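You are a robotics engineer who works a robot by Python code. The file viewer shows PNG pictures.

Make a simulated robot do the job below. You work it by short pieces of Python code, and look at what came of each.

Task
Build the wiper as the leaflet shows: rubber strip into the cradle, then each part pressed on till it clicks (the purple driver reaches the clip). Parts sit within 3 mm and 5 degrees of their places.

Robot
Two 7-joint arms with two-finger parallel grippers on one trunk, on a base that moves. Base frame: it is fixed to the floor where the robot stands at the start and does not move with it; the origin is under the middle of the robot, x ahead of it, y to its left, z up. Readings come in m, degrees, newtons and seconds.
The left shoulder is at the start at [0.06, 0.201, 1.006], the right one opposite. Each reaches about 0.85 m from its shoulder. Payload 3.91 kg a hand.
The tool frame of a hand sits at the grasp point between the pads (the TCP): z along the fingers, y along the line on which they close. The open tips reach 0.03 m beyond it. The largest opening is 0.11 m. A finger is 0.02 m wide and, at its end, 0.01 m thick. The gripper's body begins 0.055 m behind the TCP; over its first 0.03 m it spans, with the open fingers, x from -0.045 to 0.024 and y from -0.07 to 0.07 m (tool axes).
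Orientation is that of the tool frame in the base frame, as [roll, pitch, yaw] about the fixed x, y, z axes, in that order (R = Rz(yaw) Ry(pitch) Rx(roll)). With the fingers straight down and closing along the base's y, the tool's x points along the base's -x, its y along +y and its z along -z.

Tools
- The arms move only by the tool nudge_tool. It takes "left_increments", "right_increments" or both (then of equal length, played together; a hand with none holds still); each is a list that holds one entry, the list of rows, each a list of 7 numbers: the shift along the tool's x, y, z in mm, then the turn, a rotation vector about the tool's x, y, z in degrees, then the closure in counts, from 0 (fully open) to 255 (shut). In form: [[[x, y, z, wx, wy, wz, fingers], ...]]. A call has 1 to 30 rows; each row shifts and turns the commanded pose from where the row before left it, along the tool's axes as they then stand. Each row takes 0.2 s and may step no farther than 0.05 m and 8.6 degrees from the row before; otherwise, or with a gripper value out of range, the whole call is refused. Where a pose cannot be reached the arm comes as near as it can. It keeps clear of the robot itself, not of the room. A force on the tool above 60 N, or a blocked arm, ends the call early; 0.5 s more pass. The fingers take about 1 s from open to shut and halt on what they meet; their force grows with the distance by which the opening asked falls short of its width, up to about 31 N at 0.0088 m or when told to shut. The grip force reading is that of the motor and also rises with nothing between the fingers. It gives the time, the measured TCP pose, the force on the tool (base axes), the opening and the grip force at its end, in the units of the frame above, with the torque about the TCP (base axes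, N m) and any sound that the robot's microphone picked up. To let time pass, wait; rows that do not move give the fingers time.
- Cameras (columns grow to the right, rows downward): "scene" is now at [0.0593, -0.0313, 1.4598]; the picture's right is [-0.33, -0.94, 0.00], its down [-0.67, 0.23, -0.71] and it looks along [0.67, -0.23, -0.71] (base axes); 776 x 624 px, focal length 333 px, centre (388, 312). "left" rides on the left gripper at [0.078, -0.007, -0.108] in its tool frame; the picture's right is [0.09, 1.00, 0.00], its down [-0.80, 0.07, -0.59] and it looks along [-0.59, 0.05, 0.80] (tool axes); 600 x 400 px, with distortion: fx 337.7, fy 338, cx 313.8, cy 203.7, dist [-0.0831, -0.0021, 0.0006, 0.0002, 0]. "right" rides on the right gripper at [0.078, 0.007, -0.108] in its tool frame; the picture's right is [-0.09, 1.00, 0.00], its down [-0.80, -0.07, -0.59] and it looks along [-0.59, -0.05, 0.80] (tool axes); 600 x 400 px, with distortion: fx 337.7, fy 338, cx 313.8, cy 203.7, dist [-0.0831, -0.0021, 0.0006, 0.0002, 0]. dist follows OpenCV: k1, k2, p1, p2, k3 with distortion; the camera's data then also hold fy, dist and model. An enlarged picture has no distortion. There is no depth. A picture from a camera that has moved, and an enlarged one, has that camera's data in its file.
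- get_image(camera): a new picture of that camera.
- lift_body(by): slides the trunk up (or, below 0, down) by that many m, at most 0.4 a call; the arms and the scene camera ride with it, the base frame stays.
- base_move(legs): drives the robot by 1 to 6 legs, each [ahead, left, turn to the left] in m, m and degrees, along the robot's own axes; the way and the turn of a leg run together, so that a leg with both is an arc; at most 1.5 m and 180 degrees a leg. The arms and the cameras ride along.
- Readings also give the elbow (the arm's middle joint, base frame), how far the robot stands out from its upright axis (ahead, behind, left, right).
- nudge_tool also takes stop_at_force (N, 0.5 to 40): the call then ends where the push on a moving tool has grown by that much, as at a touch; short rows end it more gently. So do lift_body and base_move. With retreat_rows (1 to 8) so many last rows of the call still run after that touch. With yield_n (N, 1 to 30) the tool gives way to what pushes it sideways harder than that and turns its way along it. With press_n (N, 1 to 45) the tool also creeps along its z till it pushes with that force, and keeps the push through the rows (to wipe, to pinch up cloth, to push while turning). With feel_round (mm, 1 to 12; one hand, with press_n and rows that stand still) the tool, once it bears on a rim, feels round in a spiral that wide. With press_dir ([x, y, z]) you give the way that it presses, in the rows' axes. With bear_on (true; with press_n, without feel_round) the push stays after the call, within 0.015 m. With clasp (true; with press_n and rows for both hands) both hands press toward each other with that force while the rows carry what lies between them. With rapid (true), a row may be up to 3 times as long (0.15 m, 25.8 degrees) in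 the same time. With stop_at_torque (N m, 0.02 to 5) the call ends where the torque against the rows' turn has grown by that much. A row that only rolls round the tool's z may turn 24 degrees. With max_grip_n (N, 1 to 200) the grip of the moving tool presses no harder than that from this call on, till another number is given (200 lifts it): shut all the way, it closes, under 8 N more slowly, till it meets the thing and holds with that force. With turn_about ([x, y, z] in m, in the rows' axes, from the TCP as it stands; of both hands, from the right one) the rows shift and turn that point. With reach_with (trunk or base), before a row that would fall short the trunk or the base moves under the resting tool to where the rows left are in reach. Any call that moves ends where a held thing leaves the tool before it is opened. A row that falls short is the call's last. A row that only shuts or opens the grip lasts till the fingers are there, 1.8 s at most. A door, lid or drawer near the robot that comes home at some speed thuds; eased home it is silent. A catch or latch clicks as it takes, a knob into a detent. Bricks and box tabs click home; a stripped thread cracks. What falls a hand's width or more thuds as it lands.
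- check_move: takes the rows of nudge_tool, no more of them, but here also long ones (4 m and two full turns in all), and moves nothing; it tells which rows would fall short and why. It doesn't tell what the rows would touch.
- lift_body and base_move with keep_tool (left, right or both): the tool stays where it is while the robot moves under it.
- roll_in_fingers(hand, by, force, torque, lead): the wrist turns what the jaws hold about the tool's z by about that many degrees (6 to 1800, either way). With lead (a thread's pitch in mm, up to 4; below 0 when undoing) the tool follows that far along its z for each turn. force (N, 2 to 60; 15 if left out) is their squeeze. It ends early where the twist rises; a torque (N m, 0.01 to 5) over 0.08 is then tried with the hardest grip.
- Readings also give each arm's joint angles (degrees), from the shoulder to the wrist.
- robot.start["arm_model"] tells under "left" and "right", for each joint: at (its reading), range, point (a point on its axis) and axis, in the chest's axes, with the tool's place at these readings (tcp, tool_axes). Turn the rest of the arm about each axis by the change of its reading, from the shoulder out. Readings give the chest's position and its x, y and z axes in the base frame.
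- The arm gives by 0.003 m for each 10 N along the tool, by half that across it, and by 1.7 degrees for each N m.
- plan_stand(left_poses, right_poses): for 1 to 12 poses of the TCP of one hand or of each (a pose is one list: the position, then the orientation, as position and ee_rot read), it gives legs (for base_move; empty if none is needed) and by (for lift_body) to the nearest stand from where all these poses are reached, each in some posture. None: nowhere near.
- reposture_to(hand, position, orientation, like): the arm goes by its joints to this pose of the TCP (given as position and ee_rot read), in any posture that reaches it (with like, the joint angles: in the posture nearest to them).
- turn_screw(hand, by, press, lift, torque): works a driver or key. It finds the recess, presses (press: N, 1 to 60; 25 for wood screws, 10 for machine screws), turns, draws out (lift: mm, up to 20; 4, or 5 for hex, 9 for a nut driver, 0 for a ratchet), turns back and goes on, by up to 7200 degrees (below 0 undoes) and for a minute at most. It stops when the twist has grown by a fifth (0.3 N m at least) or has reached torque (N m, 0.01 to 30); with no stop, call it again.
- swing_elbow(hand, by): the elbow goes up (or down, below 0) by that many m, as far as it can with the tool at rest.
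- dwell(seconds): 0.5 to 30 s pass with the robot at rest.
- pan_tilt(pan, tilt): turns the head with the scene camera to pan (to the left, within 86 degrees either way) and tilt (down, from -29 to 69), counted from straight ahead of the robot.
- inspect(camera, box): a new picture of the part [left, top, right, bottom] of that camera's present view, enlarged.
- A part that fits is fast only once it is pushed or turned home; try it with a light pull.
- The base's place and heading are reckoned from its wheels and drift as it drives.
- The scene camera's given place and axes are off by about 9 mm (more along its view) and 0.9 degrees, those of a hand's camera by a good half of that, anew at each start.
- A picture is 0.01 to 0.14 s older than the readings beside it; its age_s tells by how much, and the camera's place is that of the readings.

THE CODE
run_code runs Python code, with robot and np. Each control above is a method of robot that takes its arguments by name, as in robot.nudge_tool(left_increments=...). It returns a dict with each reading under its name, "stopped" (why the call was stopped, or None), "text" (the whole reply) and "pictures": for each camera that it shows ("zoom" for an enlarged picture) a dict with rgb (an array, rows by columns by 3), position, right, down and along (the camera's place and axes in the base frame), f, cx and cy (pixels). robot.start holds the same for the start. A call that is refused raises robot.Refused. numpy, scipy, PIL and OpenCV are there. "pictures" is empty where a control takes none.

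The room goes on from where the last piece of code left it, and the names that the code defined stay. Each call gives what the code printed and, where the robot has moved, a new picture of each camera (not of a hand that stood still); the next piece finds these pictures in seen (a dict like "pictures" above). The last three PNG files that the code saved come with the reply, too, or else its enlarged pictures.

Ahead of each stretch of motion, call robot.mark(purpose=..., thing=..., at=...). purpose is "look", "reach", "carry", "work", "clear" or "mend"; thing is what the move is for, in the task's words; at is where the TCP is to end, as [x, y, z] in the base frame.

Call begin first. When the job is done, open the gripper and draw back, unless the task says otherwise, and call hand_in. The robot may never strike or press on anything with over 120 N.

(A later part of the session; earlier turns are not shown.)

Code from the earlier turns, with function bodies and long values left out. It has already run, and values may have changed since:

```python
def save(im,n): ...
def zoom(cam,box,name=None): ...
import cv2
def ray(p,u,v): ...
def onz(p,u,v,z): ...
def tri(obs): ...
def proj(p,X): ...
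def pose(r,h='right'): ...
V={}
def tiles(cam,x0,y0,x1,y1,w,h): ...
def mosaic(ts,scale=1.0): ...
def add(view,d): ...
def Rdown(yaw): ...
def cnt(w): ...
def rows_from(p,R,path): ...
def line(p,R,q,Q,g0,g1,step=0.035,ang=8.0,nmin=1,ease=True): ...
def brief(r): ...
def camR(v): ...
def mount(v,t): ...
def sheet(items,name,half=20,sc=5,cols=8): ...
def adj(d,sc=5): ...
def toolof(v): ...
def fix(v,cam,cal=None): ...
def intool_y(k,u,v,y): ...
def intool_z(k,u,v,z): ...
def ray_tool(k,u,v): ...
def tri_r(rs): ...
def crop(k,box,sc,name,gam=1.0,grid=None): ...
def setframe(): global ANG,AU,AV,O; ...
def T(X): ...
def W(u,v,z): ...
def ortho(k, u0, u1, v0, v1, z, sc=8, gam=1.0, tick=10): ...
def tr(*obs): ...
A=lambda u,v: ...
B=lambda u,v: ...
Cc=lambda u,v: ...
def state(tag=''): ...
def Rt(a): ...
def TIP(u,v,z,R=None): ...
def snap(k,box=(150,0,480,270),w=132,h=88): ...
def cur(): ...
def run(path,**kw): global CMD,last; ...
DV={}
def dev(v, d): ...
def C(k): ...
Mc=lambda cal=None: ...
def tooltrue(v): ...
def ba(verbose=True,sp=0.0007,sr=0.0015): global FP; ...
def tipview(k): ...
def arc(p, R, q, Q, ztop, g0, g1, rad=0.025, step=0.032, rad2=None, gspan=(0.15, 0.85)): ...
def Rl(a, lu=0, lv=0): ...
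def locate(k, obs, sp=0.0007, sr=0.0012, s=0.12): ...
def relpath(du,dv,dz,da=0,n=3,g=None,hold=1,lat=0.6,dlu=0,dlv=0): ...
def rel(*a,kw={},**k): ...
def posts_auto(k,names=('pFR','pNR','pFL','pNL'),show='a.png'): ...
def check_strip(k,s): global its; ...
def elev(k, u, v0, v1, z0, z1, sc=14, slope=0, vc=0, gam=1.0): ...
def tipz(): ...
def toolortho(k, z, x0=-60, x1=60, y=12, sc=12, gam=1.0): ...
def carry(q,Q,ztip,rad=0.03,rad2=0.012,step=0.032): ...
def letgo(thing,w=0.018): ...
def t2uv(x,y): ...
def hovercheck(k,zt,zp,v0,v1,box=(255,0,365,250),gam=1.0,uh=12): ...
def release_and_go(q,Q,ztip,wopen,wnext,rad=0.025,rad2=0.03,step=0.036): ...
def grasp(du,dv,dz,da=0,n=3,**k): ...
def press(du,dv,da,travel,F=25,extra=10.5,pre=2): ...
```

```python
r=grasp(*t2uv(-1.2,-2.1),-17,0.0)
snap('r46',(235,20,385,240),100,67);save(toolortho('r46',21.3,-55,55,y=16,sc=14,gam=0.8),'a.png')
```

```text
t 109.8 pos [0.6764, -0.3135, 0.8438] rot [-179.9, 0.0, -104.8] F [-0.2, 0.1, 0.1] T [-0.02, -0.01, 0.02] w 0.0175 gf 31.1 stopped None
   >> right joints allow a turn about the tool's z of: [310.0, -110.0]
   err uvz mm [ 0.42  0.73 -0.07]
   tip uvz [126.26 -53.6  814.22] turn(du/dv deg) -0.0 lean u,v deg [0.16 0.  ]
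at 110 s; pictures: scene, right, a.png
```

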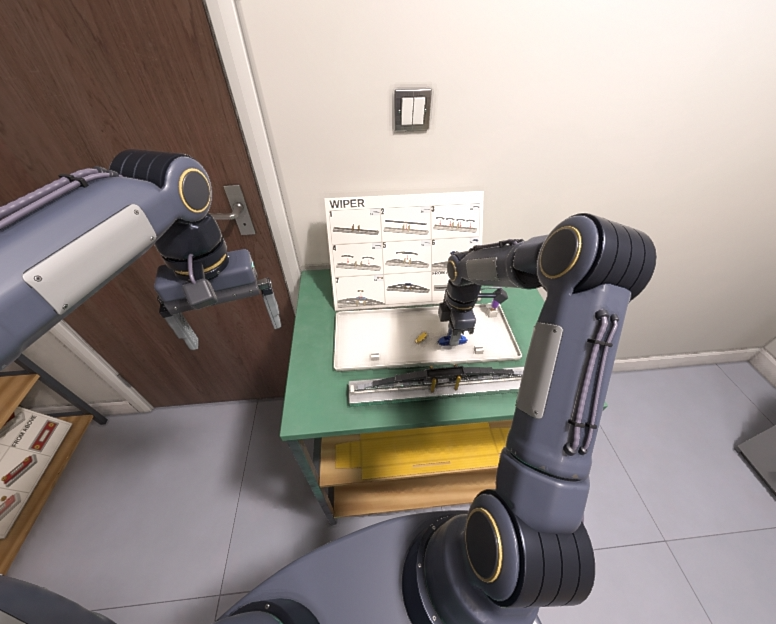

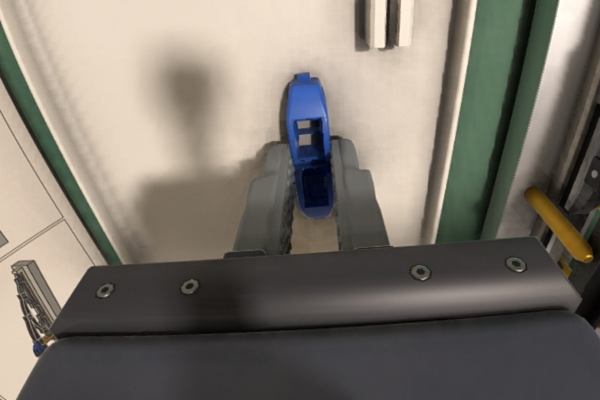

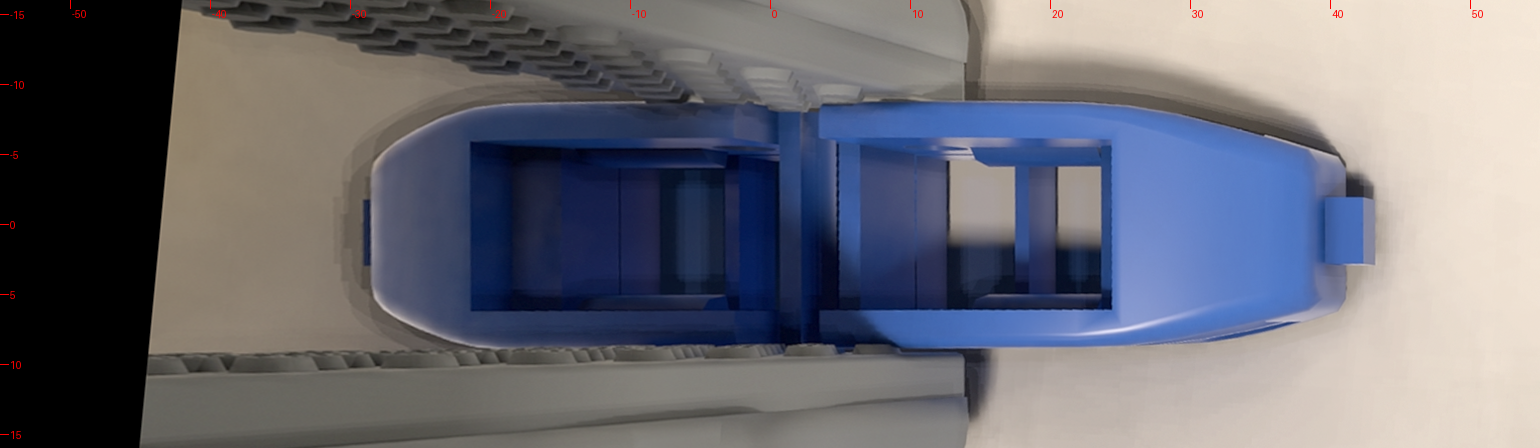

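```python
robot.mark(purpose='carry',thing='blue adapter',at=list(TIP(0.3,1.0,871)))
r=carry(TIP(0.0,1.2,882),Rl(0,0.1,0),894,rad=0.06,rad2=0.012,step=0.03)
k='r47';snap(k,(230,20,390,250),100,67);DV[k]=np.array([0.0005,-0.0003,0.0003,0,0,0]);tipview(k)
its=posts_auto(k,('pFR','pNR'),show='c.png')
p,R=tooltrue(C(k));t=T(p+R[:,2]*.03)
save(np.vstack([ortho(k,-20,20,-60,60,865.8,sc=12,gam=0.7),ortho(k,-20,20,-60,60,t[2]+30-22.4,sc=12,gam=0.7)]),'a.png')
```

```text
t 112.2 pos [0.5686, -0.2269, 0.9123] rot [-179.9, 0.0, -104.8] F [0.6, -0.5, 0.6] T [-0.02, -0.02, 0.02] w 0.0174 gf 30.9 stopped None
   >> right joints allow a turn about the tool's z of: [320.0, -110.0]
   err uvz mm [1.22 1.1  1.37]
   tip uvz [  1.28   2.3  883.37] turn(du/dv deg) -0.02 lean u,v deg [0.24 0.03]
r47 tip [  1.84   2.14 883.67] turn -0.02 lean [0.24 0.03]
at 112 s; pictures: scene, right, c.png, a.png
```

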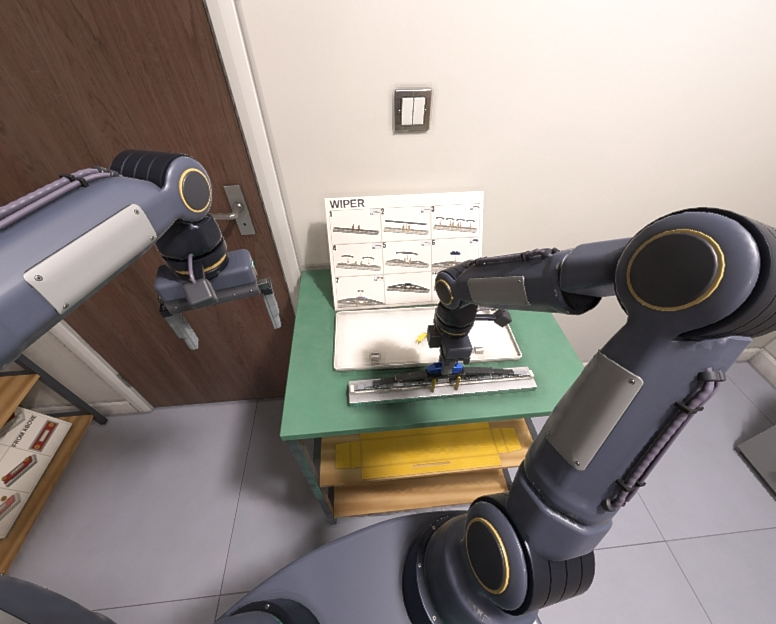

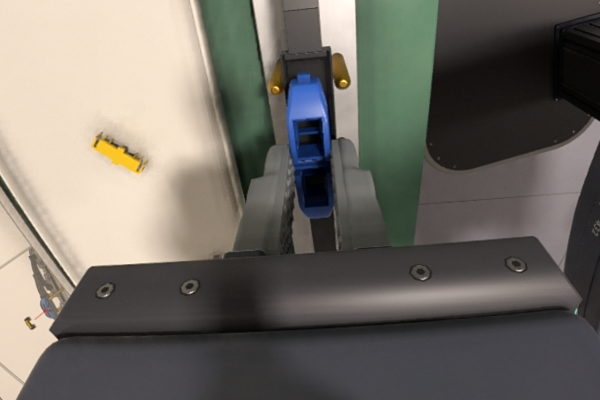

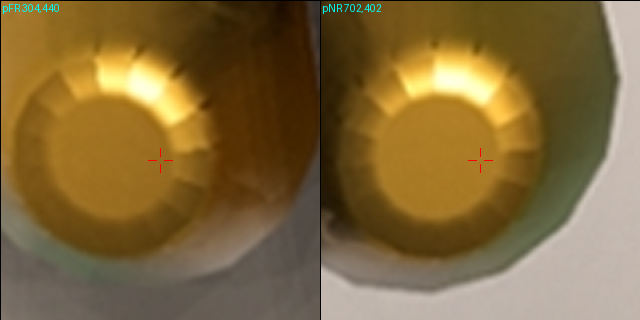

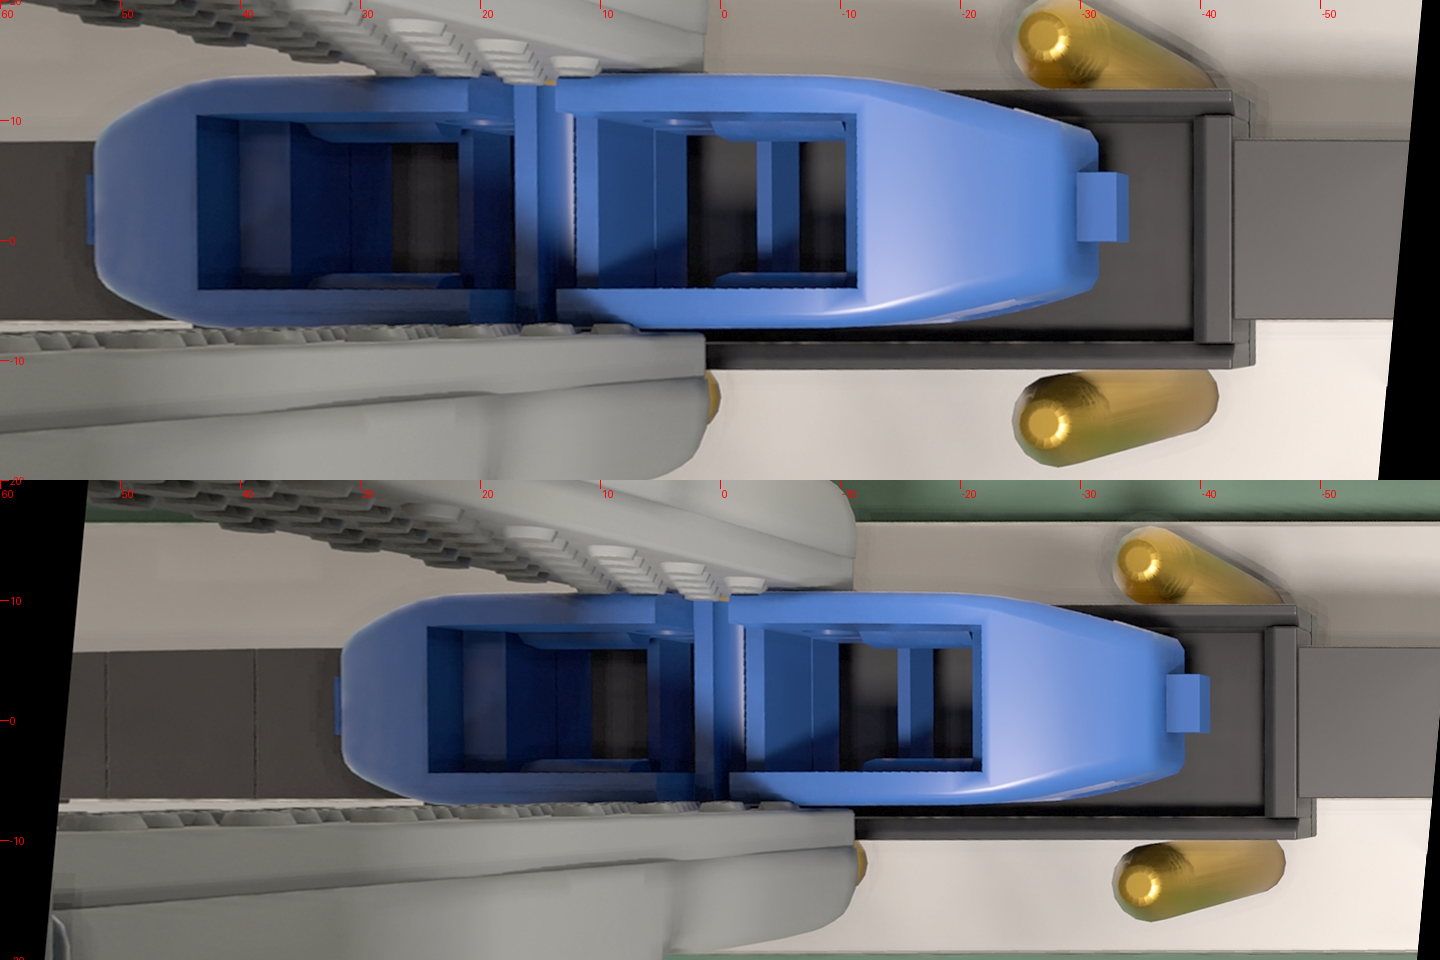

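```python
r=rel(-0.8,-1.0,-3.6,0,n=3,hold=1,lat=0.6)
k='r48';snap(k,(230,20,390,250),100,67);DV[k]=np.array([0.0005,-0.0003,0.0003,0,0,0]);tipview(k)
p,R=tooltrue(C(k));t=T(p+R[:,2]*.03)
save(np.vstack([ortho(k,-20,20,-60,60,866.3,sc=12,gam=0.7),ortho(k,-20,20,-60,60,t[2]+30-22.4,sc=12,gam=0.7)]),'a.png')
zoom('scene',[420,355,475,395],'b.png')
```

```text
t 113.1 pos [0.5655, -0.2293, 0.9084] rot [-179.9, 0.0, -104.8] F [0.1, 0.0, -1.0] T [0.01, -0.02, -0.03] w 0.0174 gf 30.9 stopped None
   >> right joints allow a turn about the tool's z of: [320.0, -110.0]
   err uvz mm [-2.08 -1.03 -1.17]
   tip uvz [ -1.6    0.28 878.6 ] turn(du/dv deg) 0.04 lean u,v deg [ 0.09 -0.01]
r48 tip [ -1.04   0.12 878.9 ] turn 0.04 lean [ 0.09 -0.01]
at 113 s; pictures: scene, right, a.png, b.png
```

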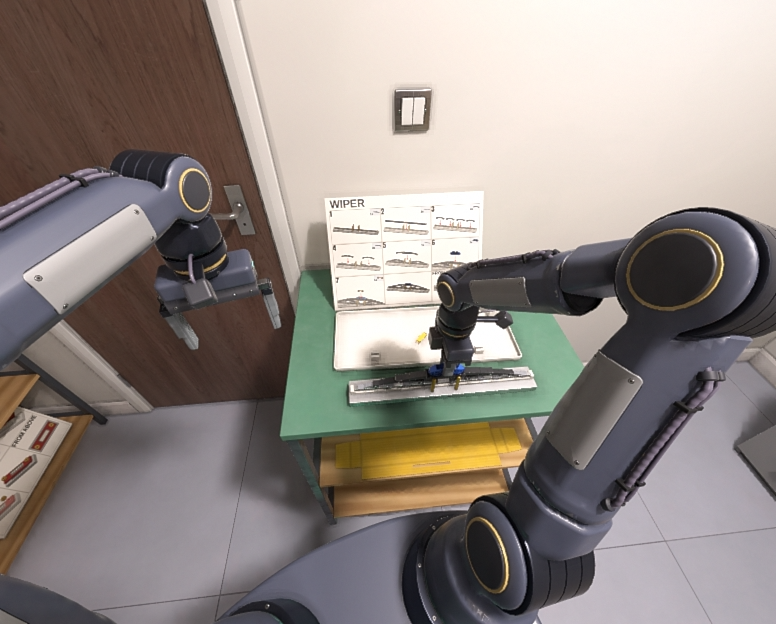

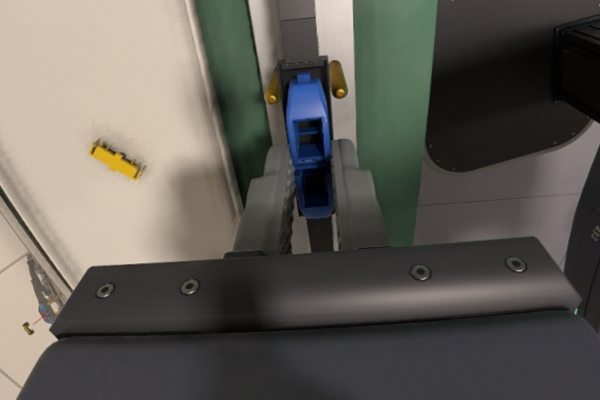

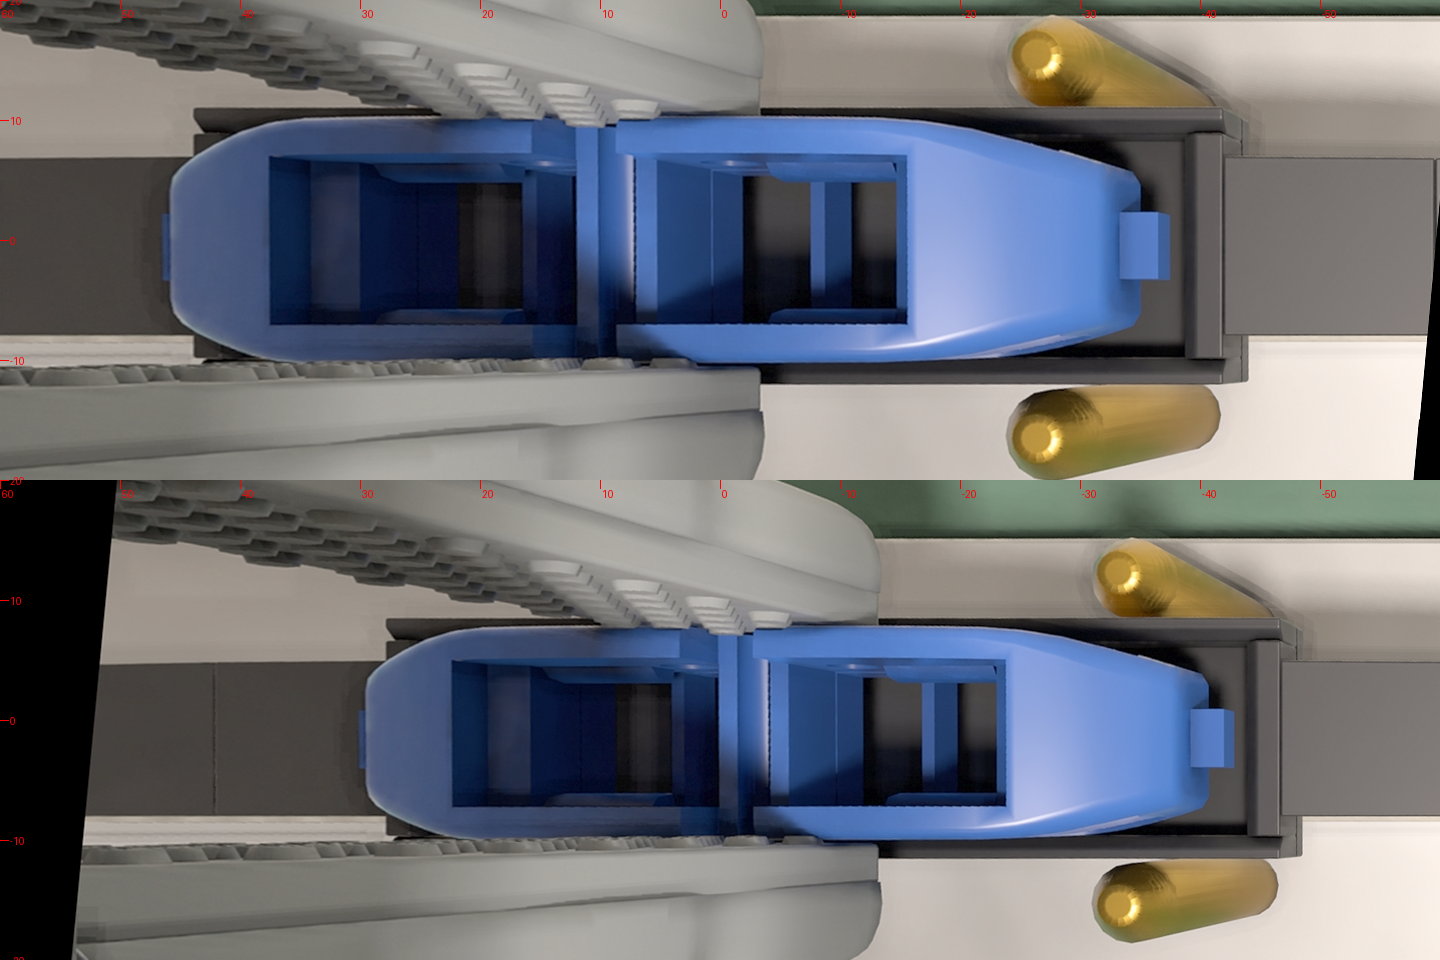

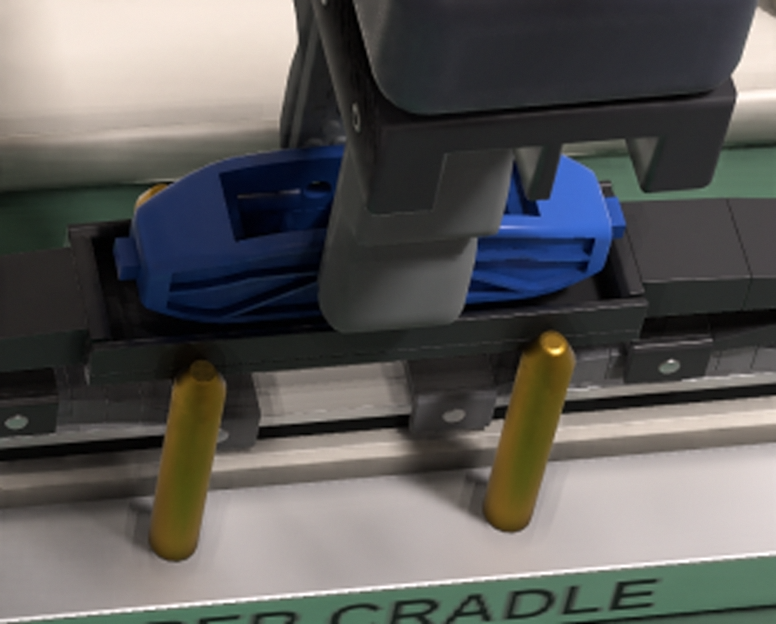

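```python
r=rel(0.55,1.5,-0.8,0,n=2,hold=1,lat=0.5)
def boxcheck(k,zp=22.4):
    snap(k,(230,20,390,250),100,67);DV[k]=np.array([0.0005,-0.0003,0.0003,0,0,0]);tipview(k)
    p,R=tooltrue(C(k));t=T(p+R[:,2]*.03)
    save(np.vstack([ortho(k,-20,20,-60,60,866.3,sc=12,gam=0.7),ortho(k,-20,20,-60,60,t[2]+30-zp,sc=12,gam=0.7)]),'a.png')
boxcheck('r49')
```

```text
t 113.8 pos [0.5677, -0.2281, 0.9085] rot [-179.9, 0.0, -104.8] F [0.3, -0.1, -0.1] T [0.01, 0.0, -0.01] w 0.0174 gf 31.3 stopped None
   >> right joints allow a turn about the tool's z of: [320.0, -110.0]
   err uvz mm [ 0.14 -0.37  0.38]
   tip uvz [ -0.91   1.4  878.18] turn(du/dv deg) 0.08 lean u,v deg [ 0.14 -0.03]
r49 tip [ -0.35   1.24 878.48] turn 0.08 lean [ 0.14 -0.03]
at 114 s; pictures: scene, a.png
```

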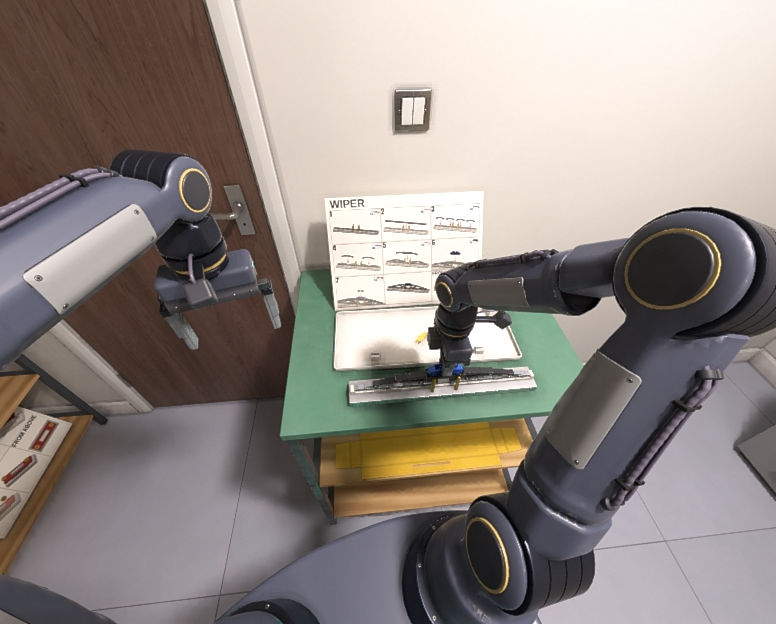

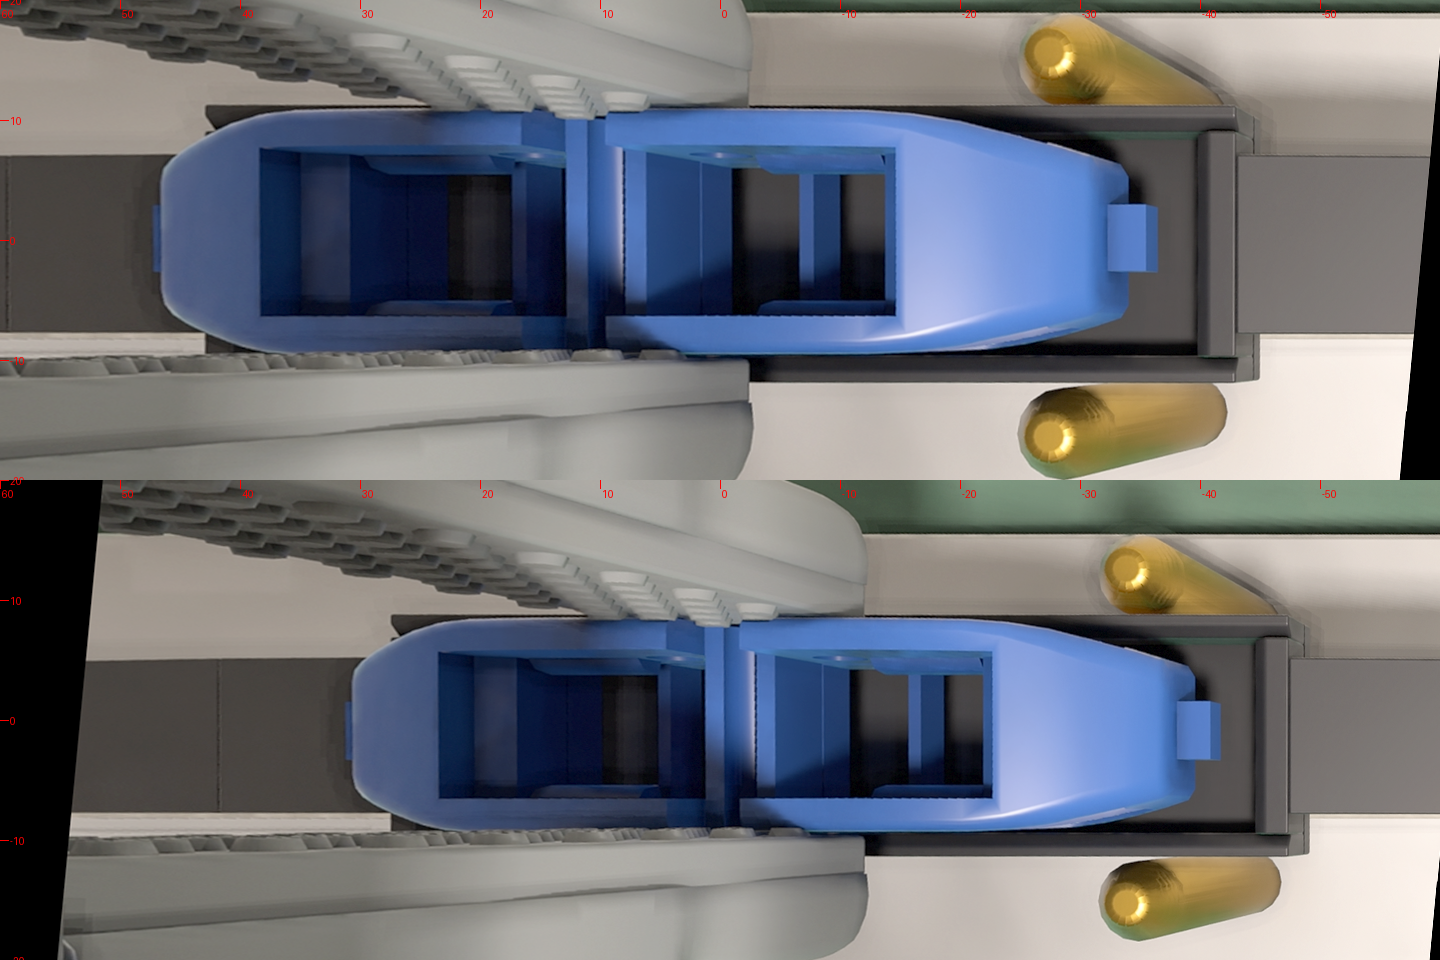

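```python
robot.mark(purpose='work',thing='blue adapter',at=list(TIP(0.3,1.0,871)))
r=press(0.15,-0.25,0,7.5,pre=1)
boxcheck('r50');zoom('scene',[420,355,475,395],'b.png')
```

```text
t 116.6 pos [0.5686, -0.2294, 0.9] rot [-179.9, -0.1, -104.8] F [-0.8, -1.3, 3.0] T [-0.08, 0.03, 0.0] w 0.0175 gf 31.2 stopped stopped in row 11 (right hand): the force on the tool changed by as much as was asked; the commanded pose now lies on the row's line, as far along as the tool got
   >> right joints allow a turn about the tool's z of: [320.0, -110.0] | heard: snap | stopped in row 11 (right hand): the force on the tool changed by as much as was asked; the commanded pose now lies on the row's line, as far along as the tool got
   err uvz mm [ 0.52 -0.88 11.02]
   tip uvz [ -0.24   0.27 871.2 ] turn(du/dv deg) 0.08 lean u,v deg [ 0.2  -0.17]
r50 tip [  0.32   0.11 871.5 ] turn 0.08 lean [ 0.2  -0.17]
at 117 s; pictures: scene, right, a.png, b.png
```

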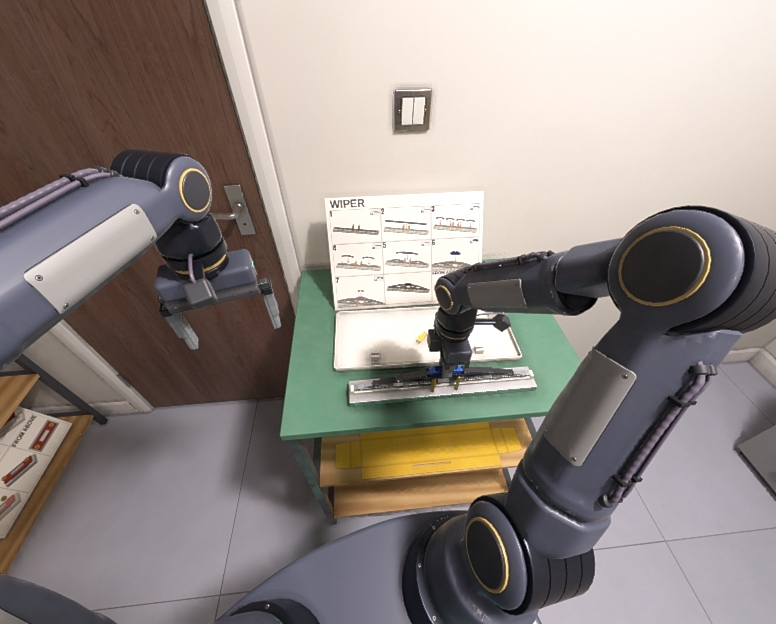

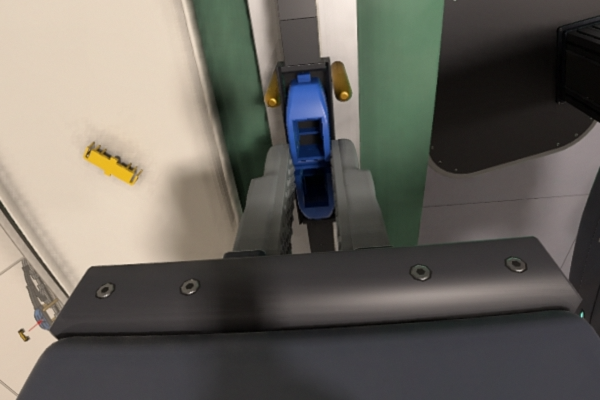

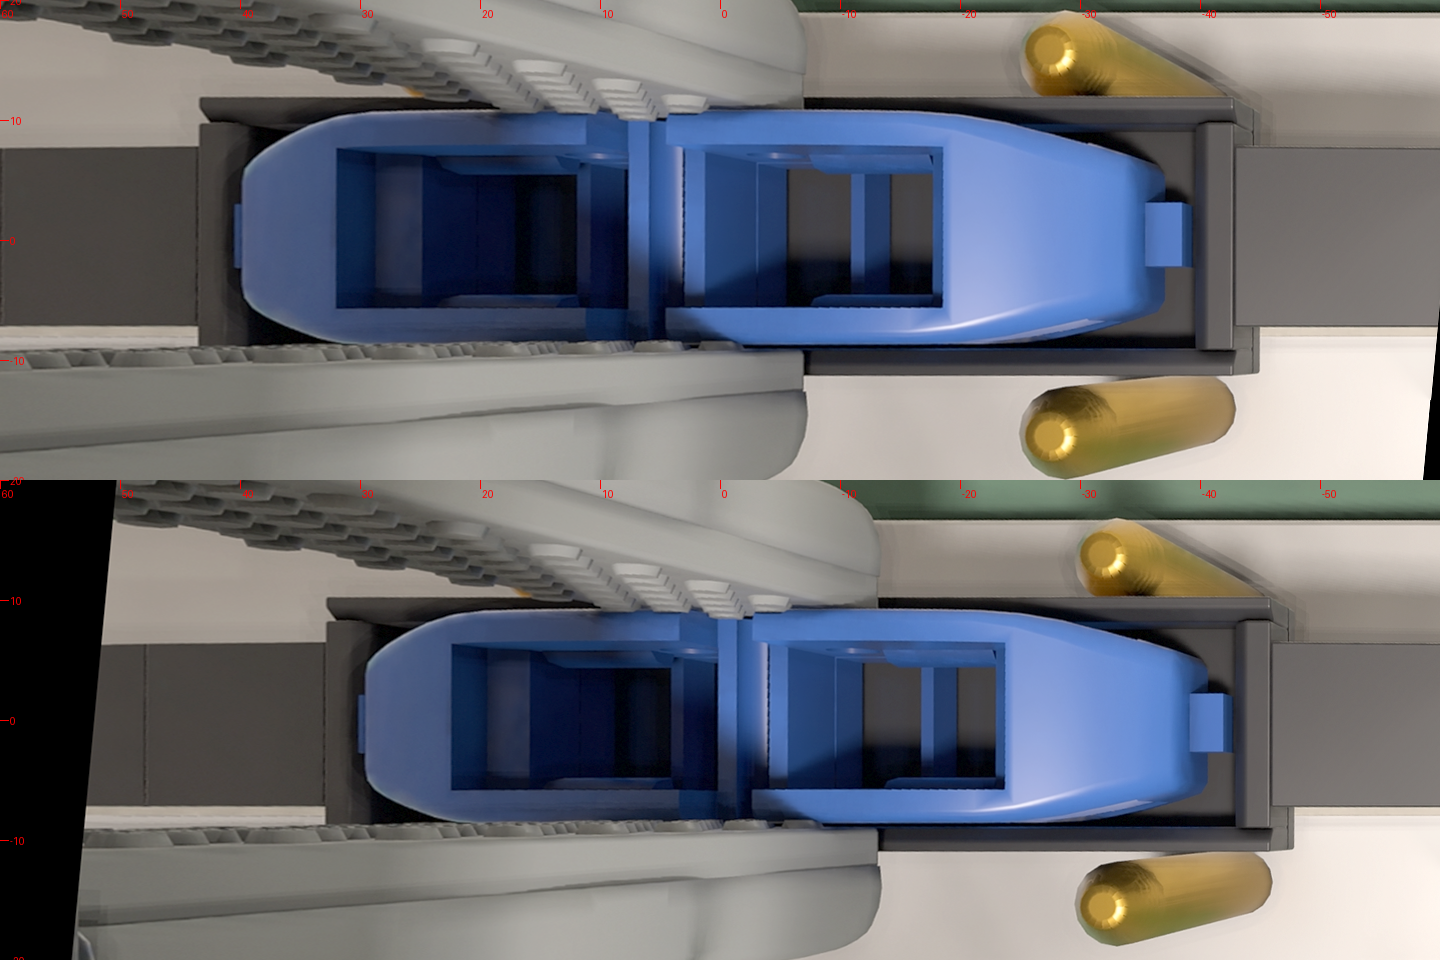

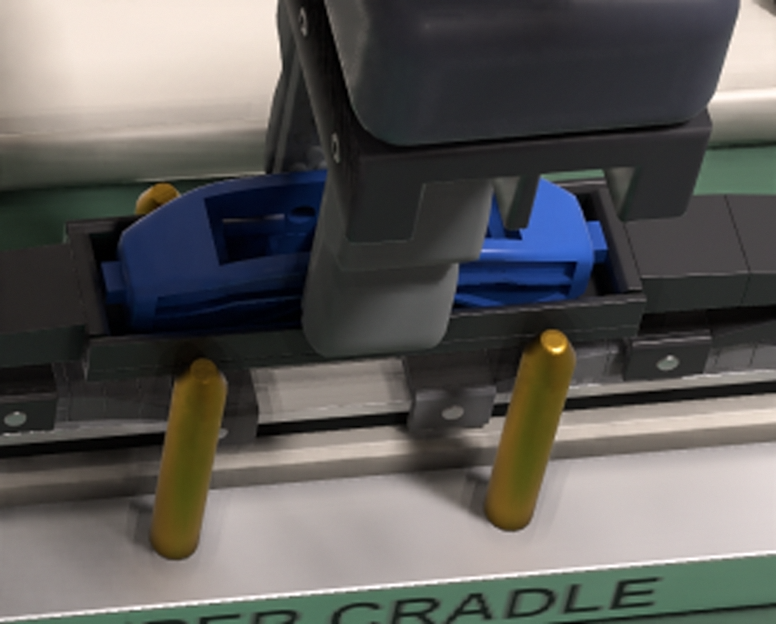

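```python
snap('r51',(70,130,160,200),100,67)
V['s18']=mosaic(tiles('scene',400,320,440,355,128,103))
save(np.hstack([ortho(k,118,168,0,50,813,sc=12) for k in('r1','r3','r44')]),'a.png')
save(np.hstack([ortho(k,118,168,0,50,813,sc=12) for k in('r2','r51','s1')]),'b.png')
```

```text
at 117 s; pictures: a.png, b.png
```

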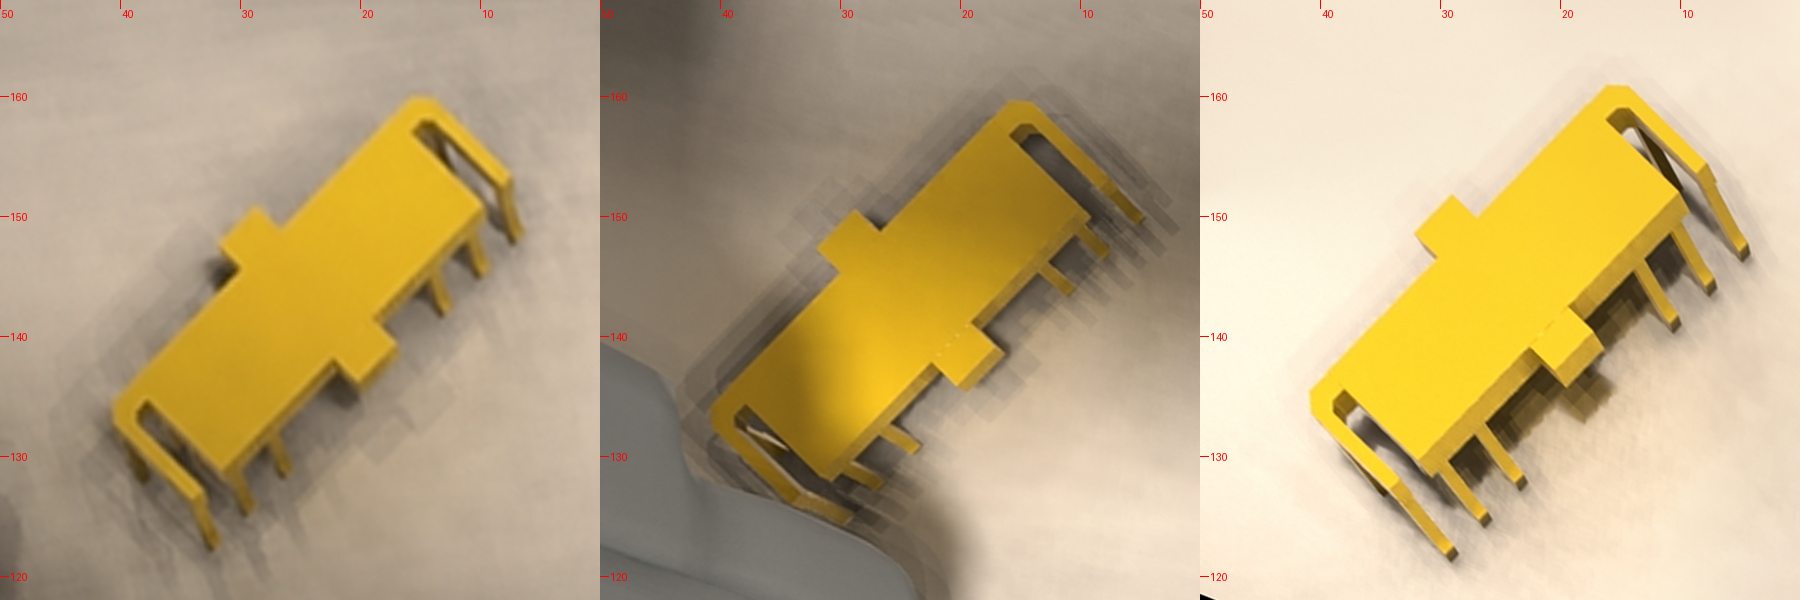

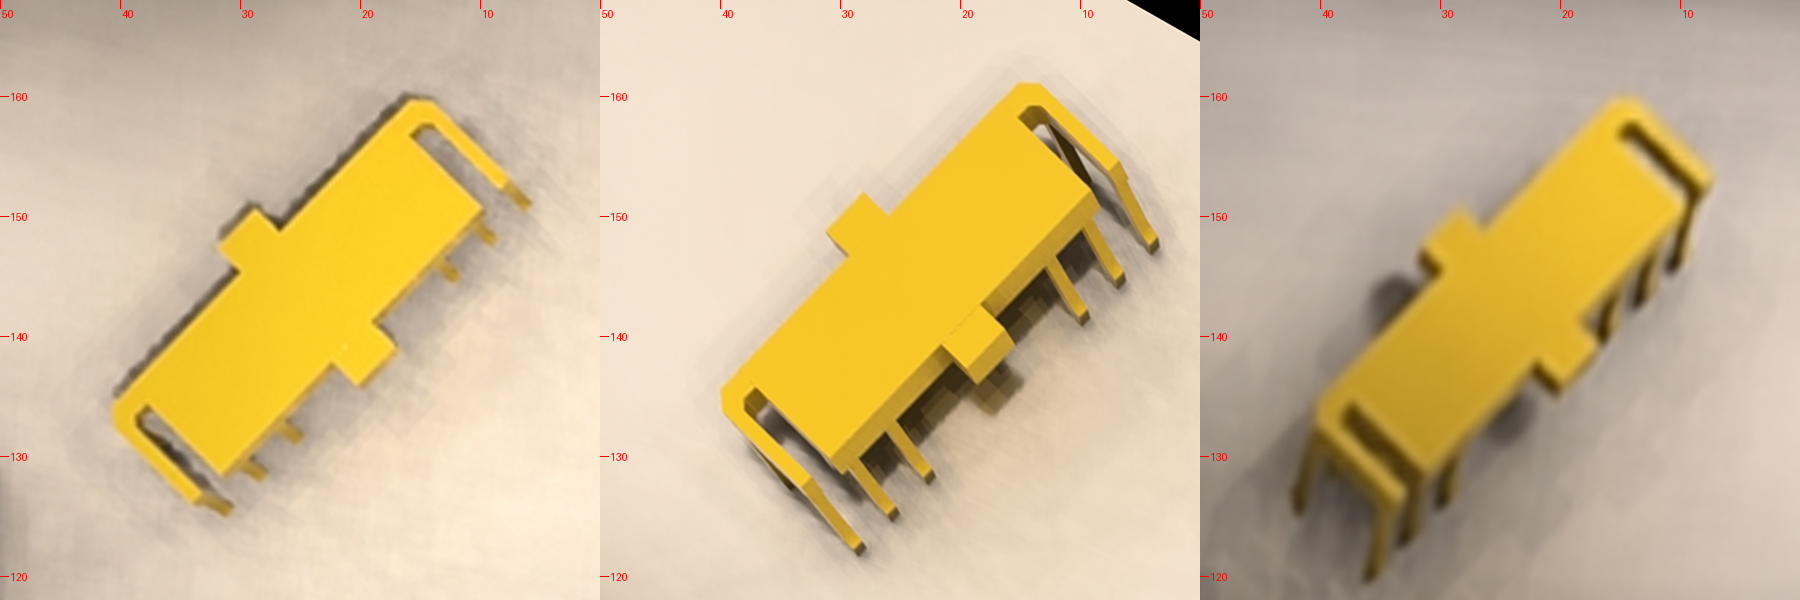

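```python
V['r52']=zoom('right',[0,290,100,357]);z=V['r52']
def leaf(k,s0,s1,v0,v1,sc=30):
    # picture on the leaflet's plane; s: mm up the slope from the lowest frame line
    v=C(k);H=int((s1-s0)*sc);Wd=int((v1-v0)*sc);ss=s1-(np.arange(H)+0.5)/sc;vv=v1-(np.arange(Wd)+0.5)/sc
    a=np.radians(31);X=O+((274.4+ss*np.sin(a))[:,None,None]*AU+vv[None,:,None]*AV+(811.6+ss*np.cos(a))[:,None,None]*np.array([0,0,1.]))/1000-v['position']
    dz=X@v['along'];mx=v['cx']+v['f']*(X@v['right'])/dz-0.5;my=v['cy']+v['f']*(X@v['down'])/dz-0.5
    return cv2.remap(v['rgb'],mx.astype(np.float32),my.astype(np.float32),cv2.INTER_CUBIC)
save(leaf('r52',30,70,145,200,25),'a.png');save(leaf('r2',60,100,100,145,25),'b.png');save(leaf('r1',25,65,-125,-70,25),'c.png')
```

```text
at 117 s; pictures: a.png, b.png, c.png
```

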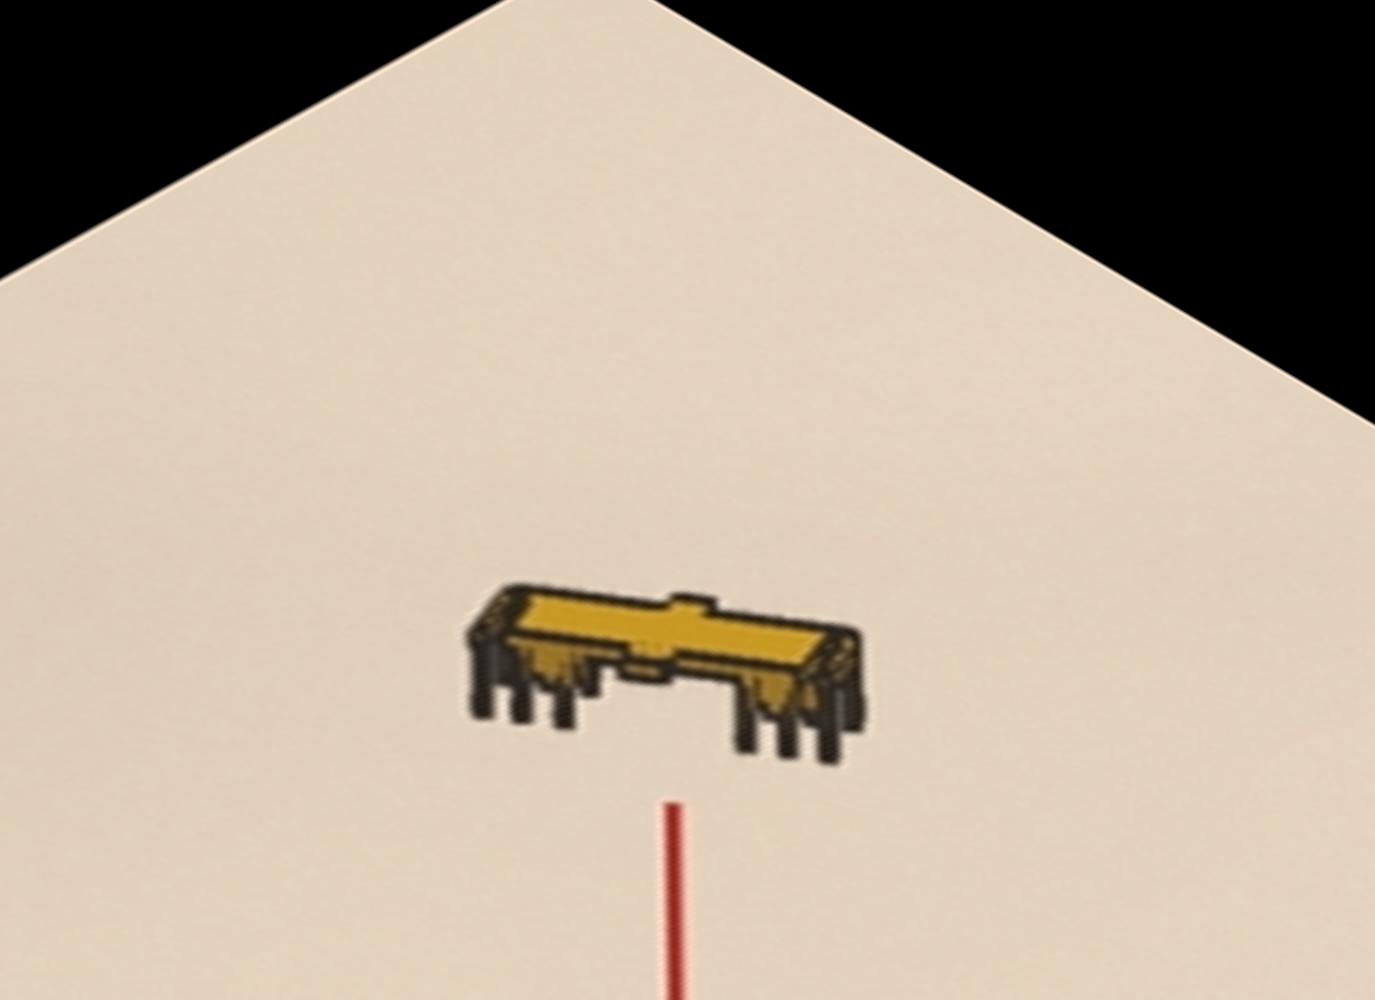

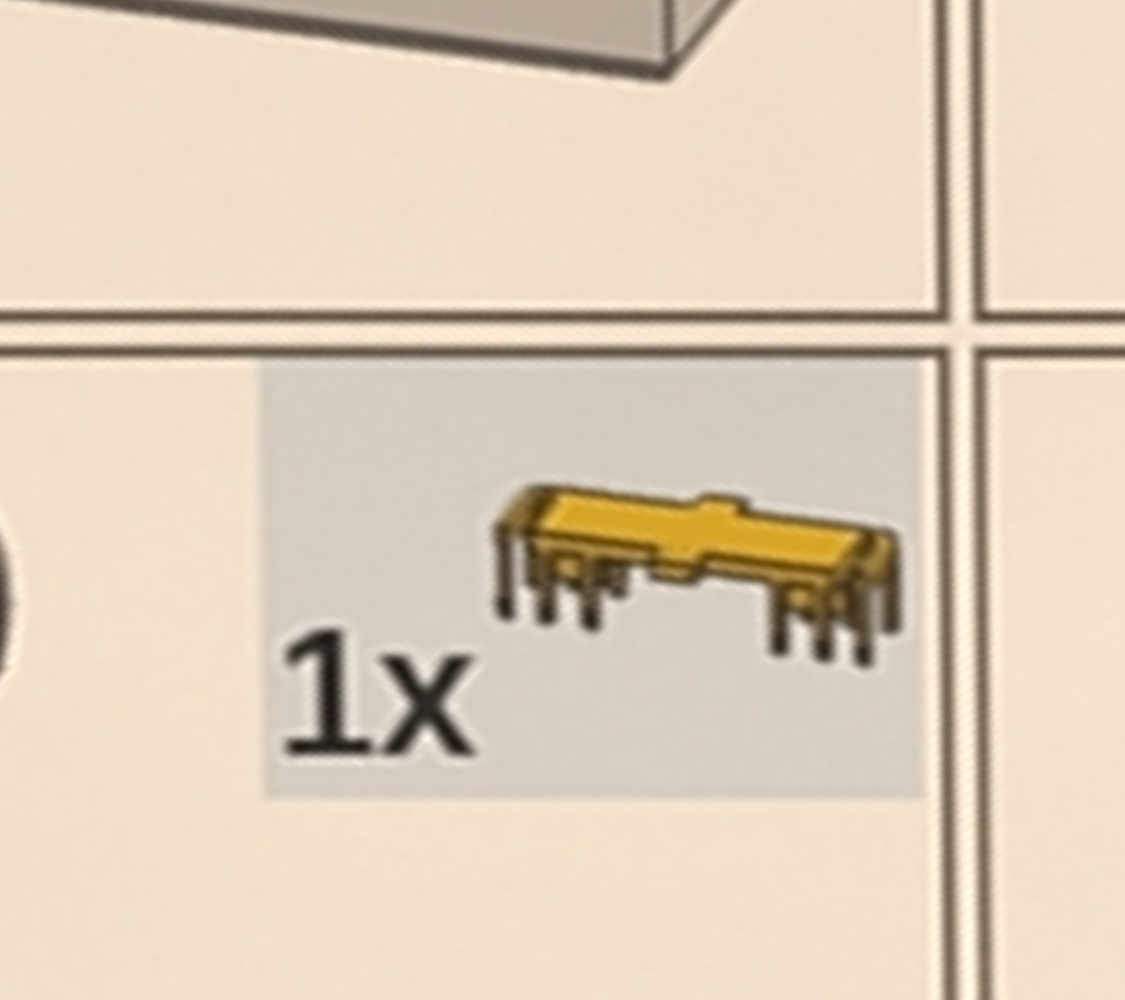

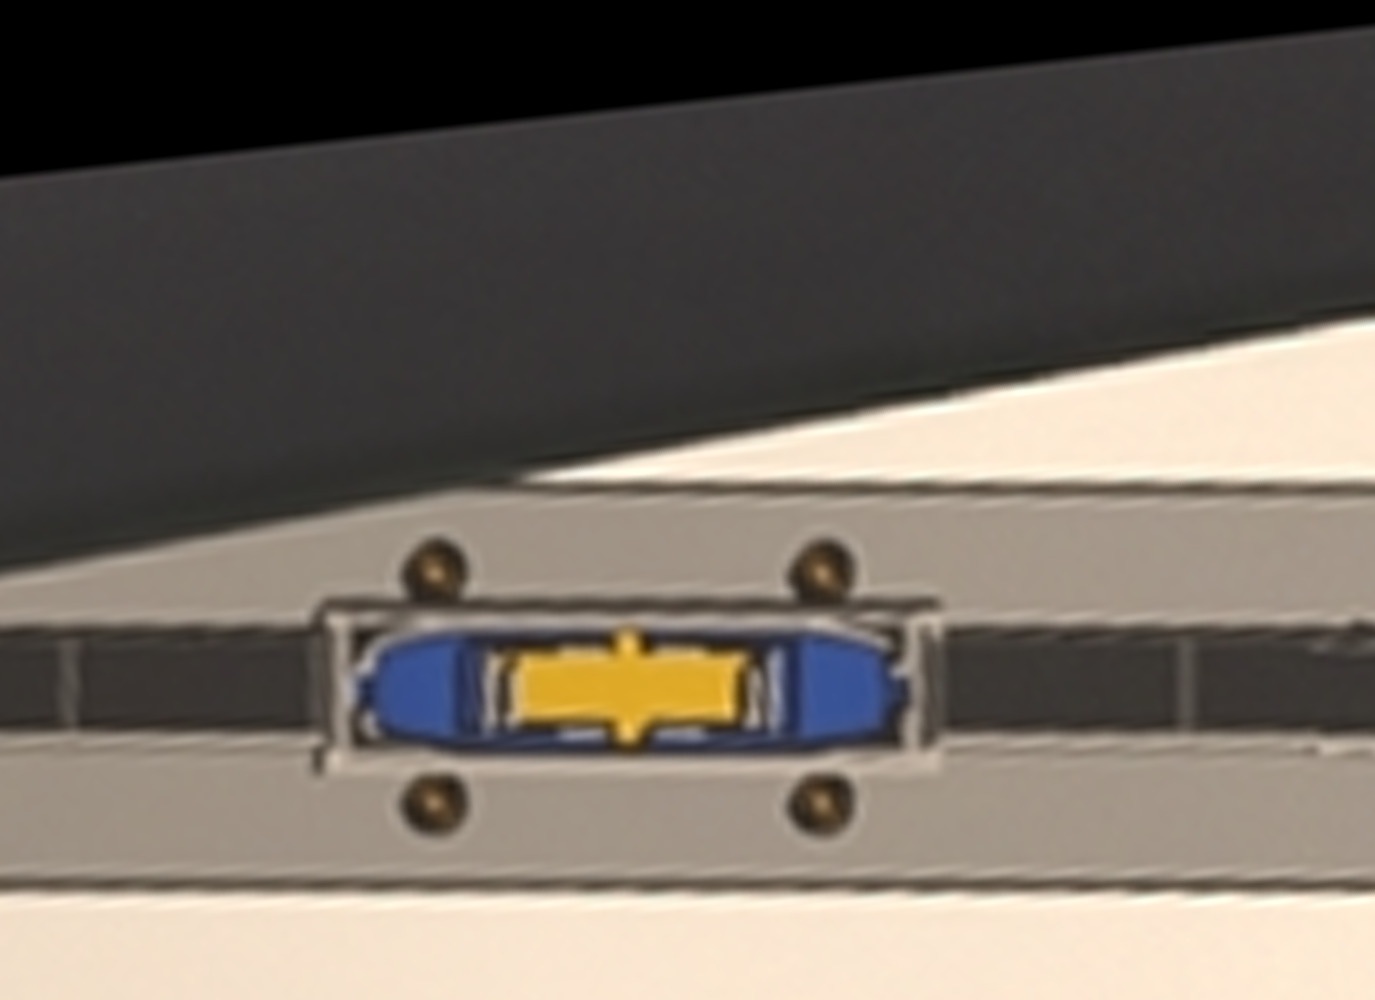

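```python
letgo('blue adapter',0.027)
robot.mark(purpose='reach',thing='yellow clip',at=list(TIP(144.2,24.5,810)))
r=release_and_go(TIP(144,24.5,822),Rt(-45.7),897,0.027,0.027,rad=0.014,rad2=0.05,step=0.032)
snap('r53',(245,70,375,220),100,67);save(toolortho('r53',39,-30,30,y=18,sc=24),'a.png')
V['s19']=mosaic(tiles('scene',335,335,550,410,128,103));save(V['s19']['rgb'],'b.png')
```

```text
t 117.8 pos [0.5684, -0.2297, 0.9005] rot [-179.9, 0.0, -104.8] F [0.3, 0.8, -0.8] T [0.02, 0.02, -0.02] w 0.0273 gf 0.0 stopped None
   >> right joints allow a turn about the tool's z of: [320.0, -110.0]
   err uvz mm [ 0.48  1.76 -0.16]
   tip uvz [  0.24   2.03 871.04] turn(du/dv deg) 0.03 lean u,v deg [0.14 0.01]
t 120.2 pos [0.7116, -0.244, 0.8517] rot [179.8, 0.1, -59.2] F [-0.1, -0.9, -0.2] T [0.03, -0.02, -0.01] w 0.0273 gf 0.0 stopped None
   >> right joints allow a turn about the tool's z of: [340.0, -70.0]
   err uvz mm [-2.1  -1.57  0.  ]
   tip uvz [141.9   22.93 822.  ] turn(du/dv deg) -45.44 lean u,v deg [-0.09  0.02]
at 120 s; pictures: scene, right, a.png, b.png
```

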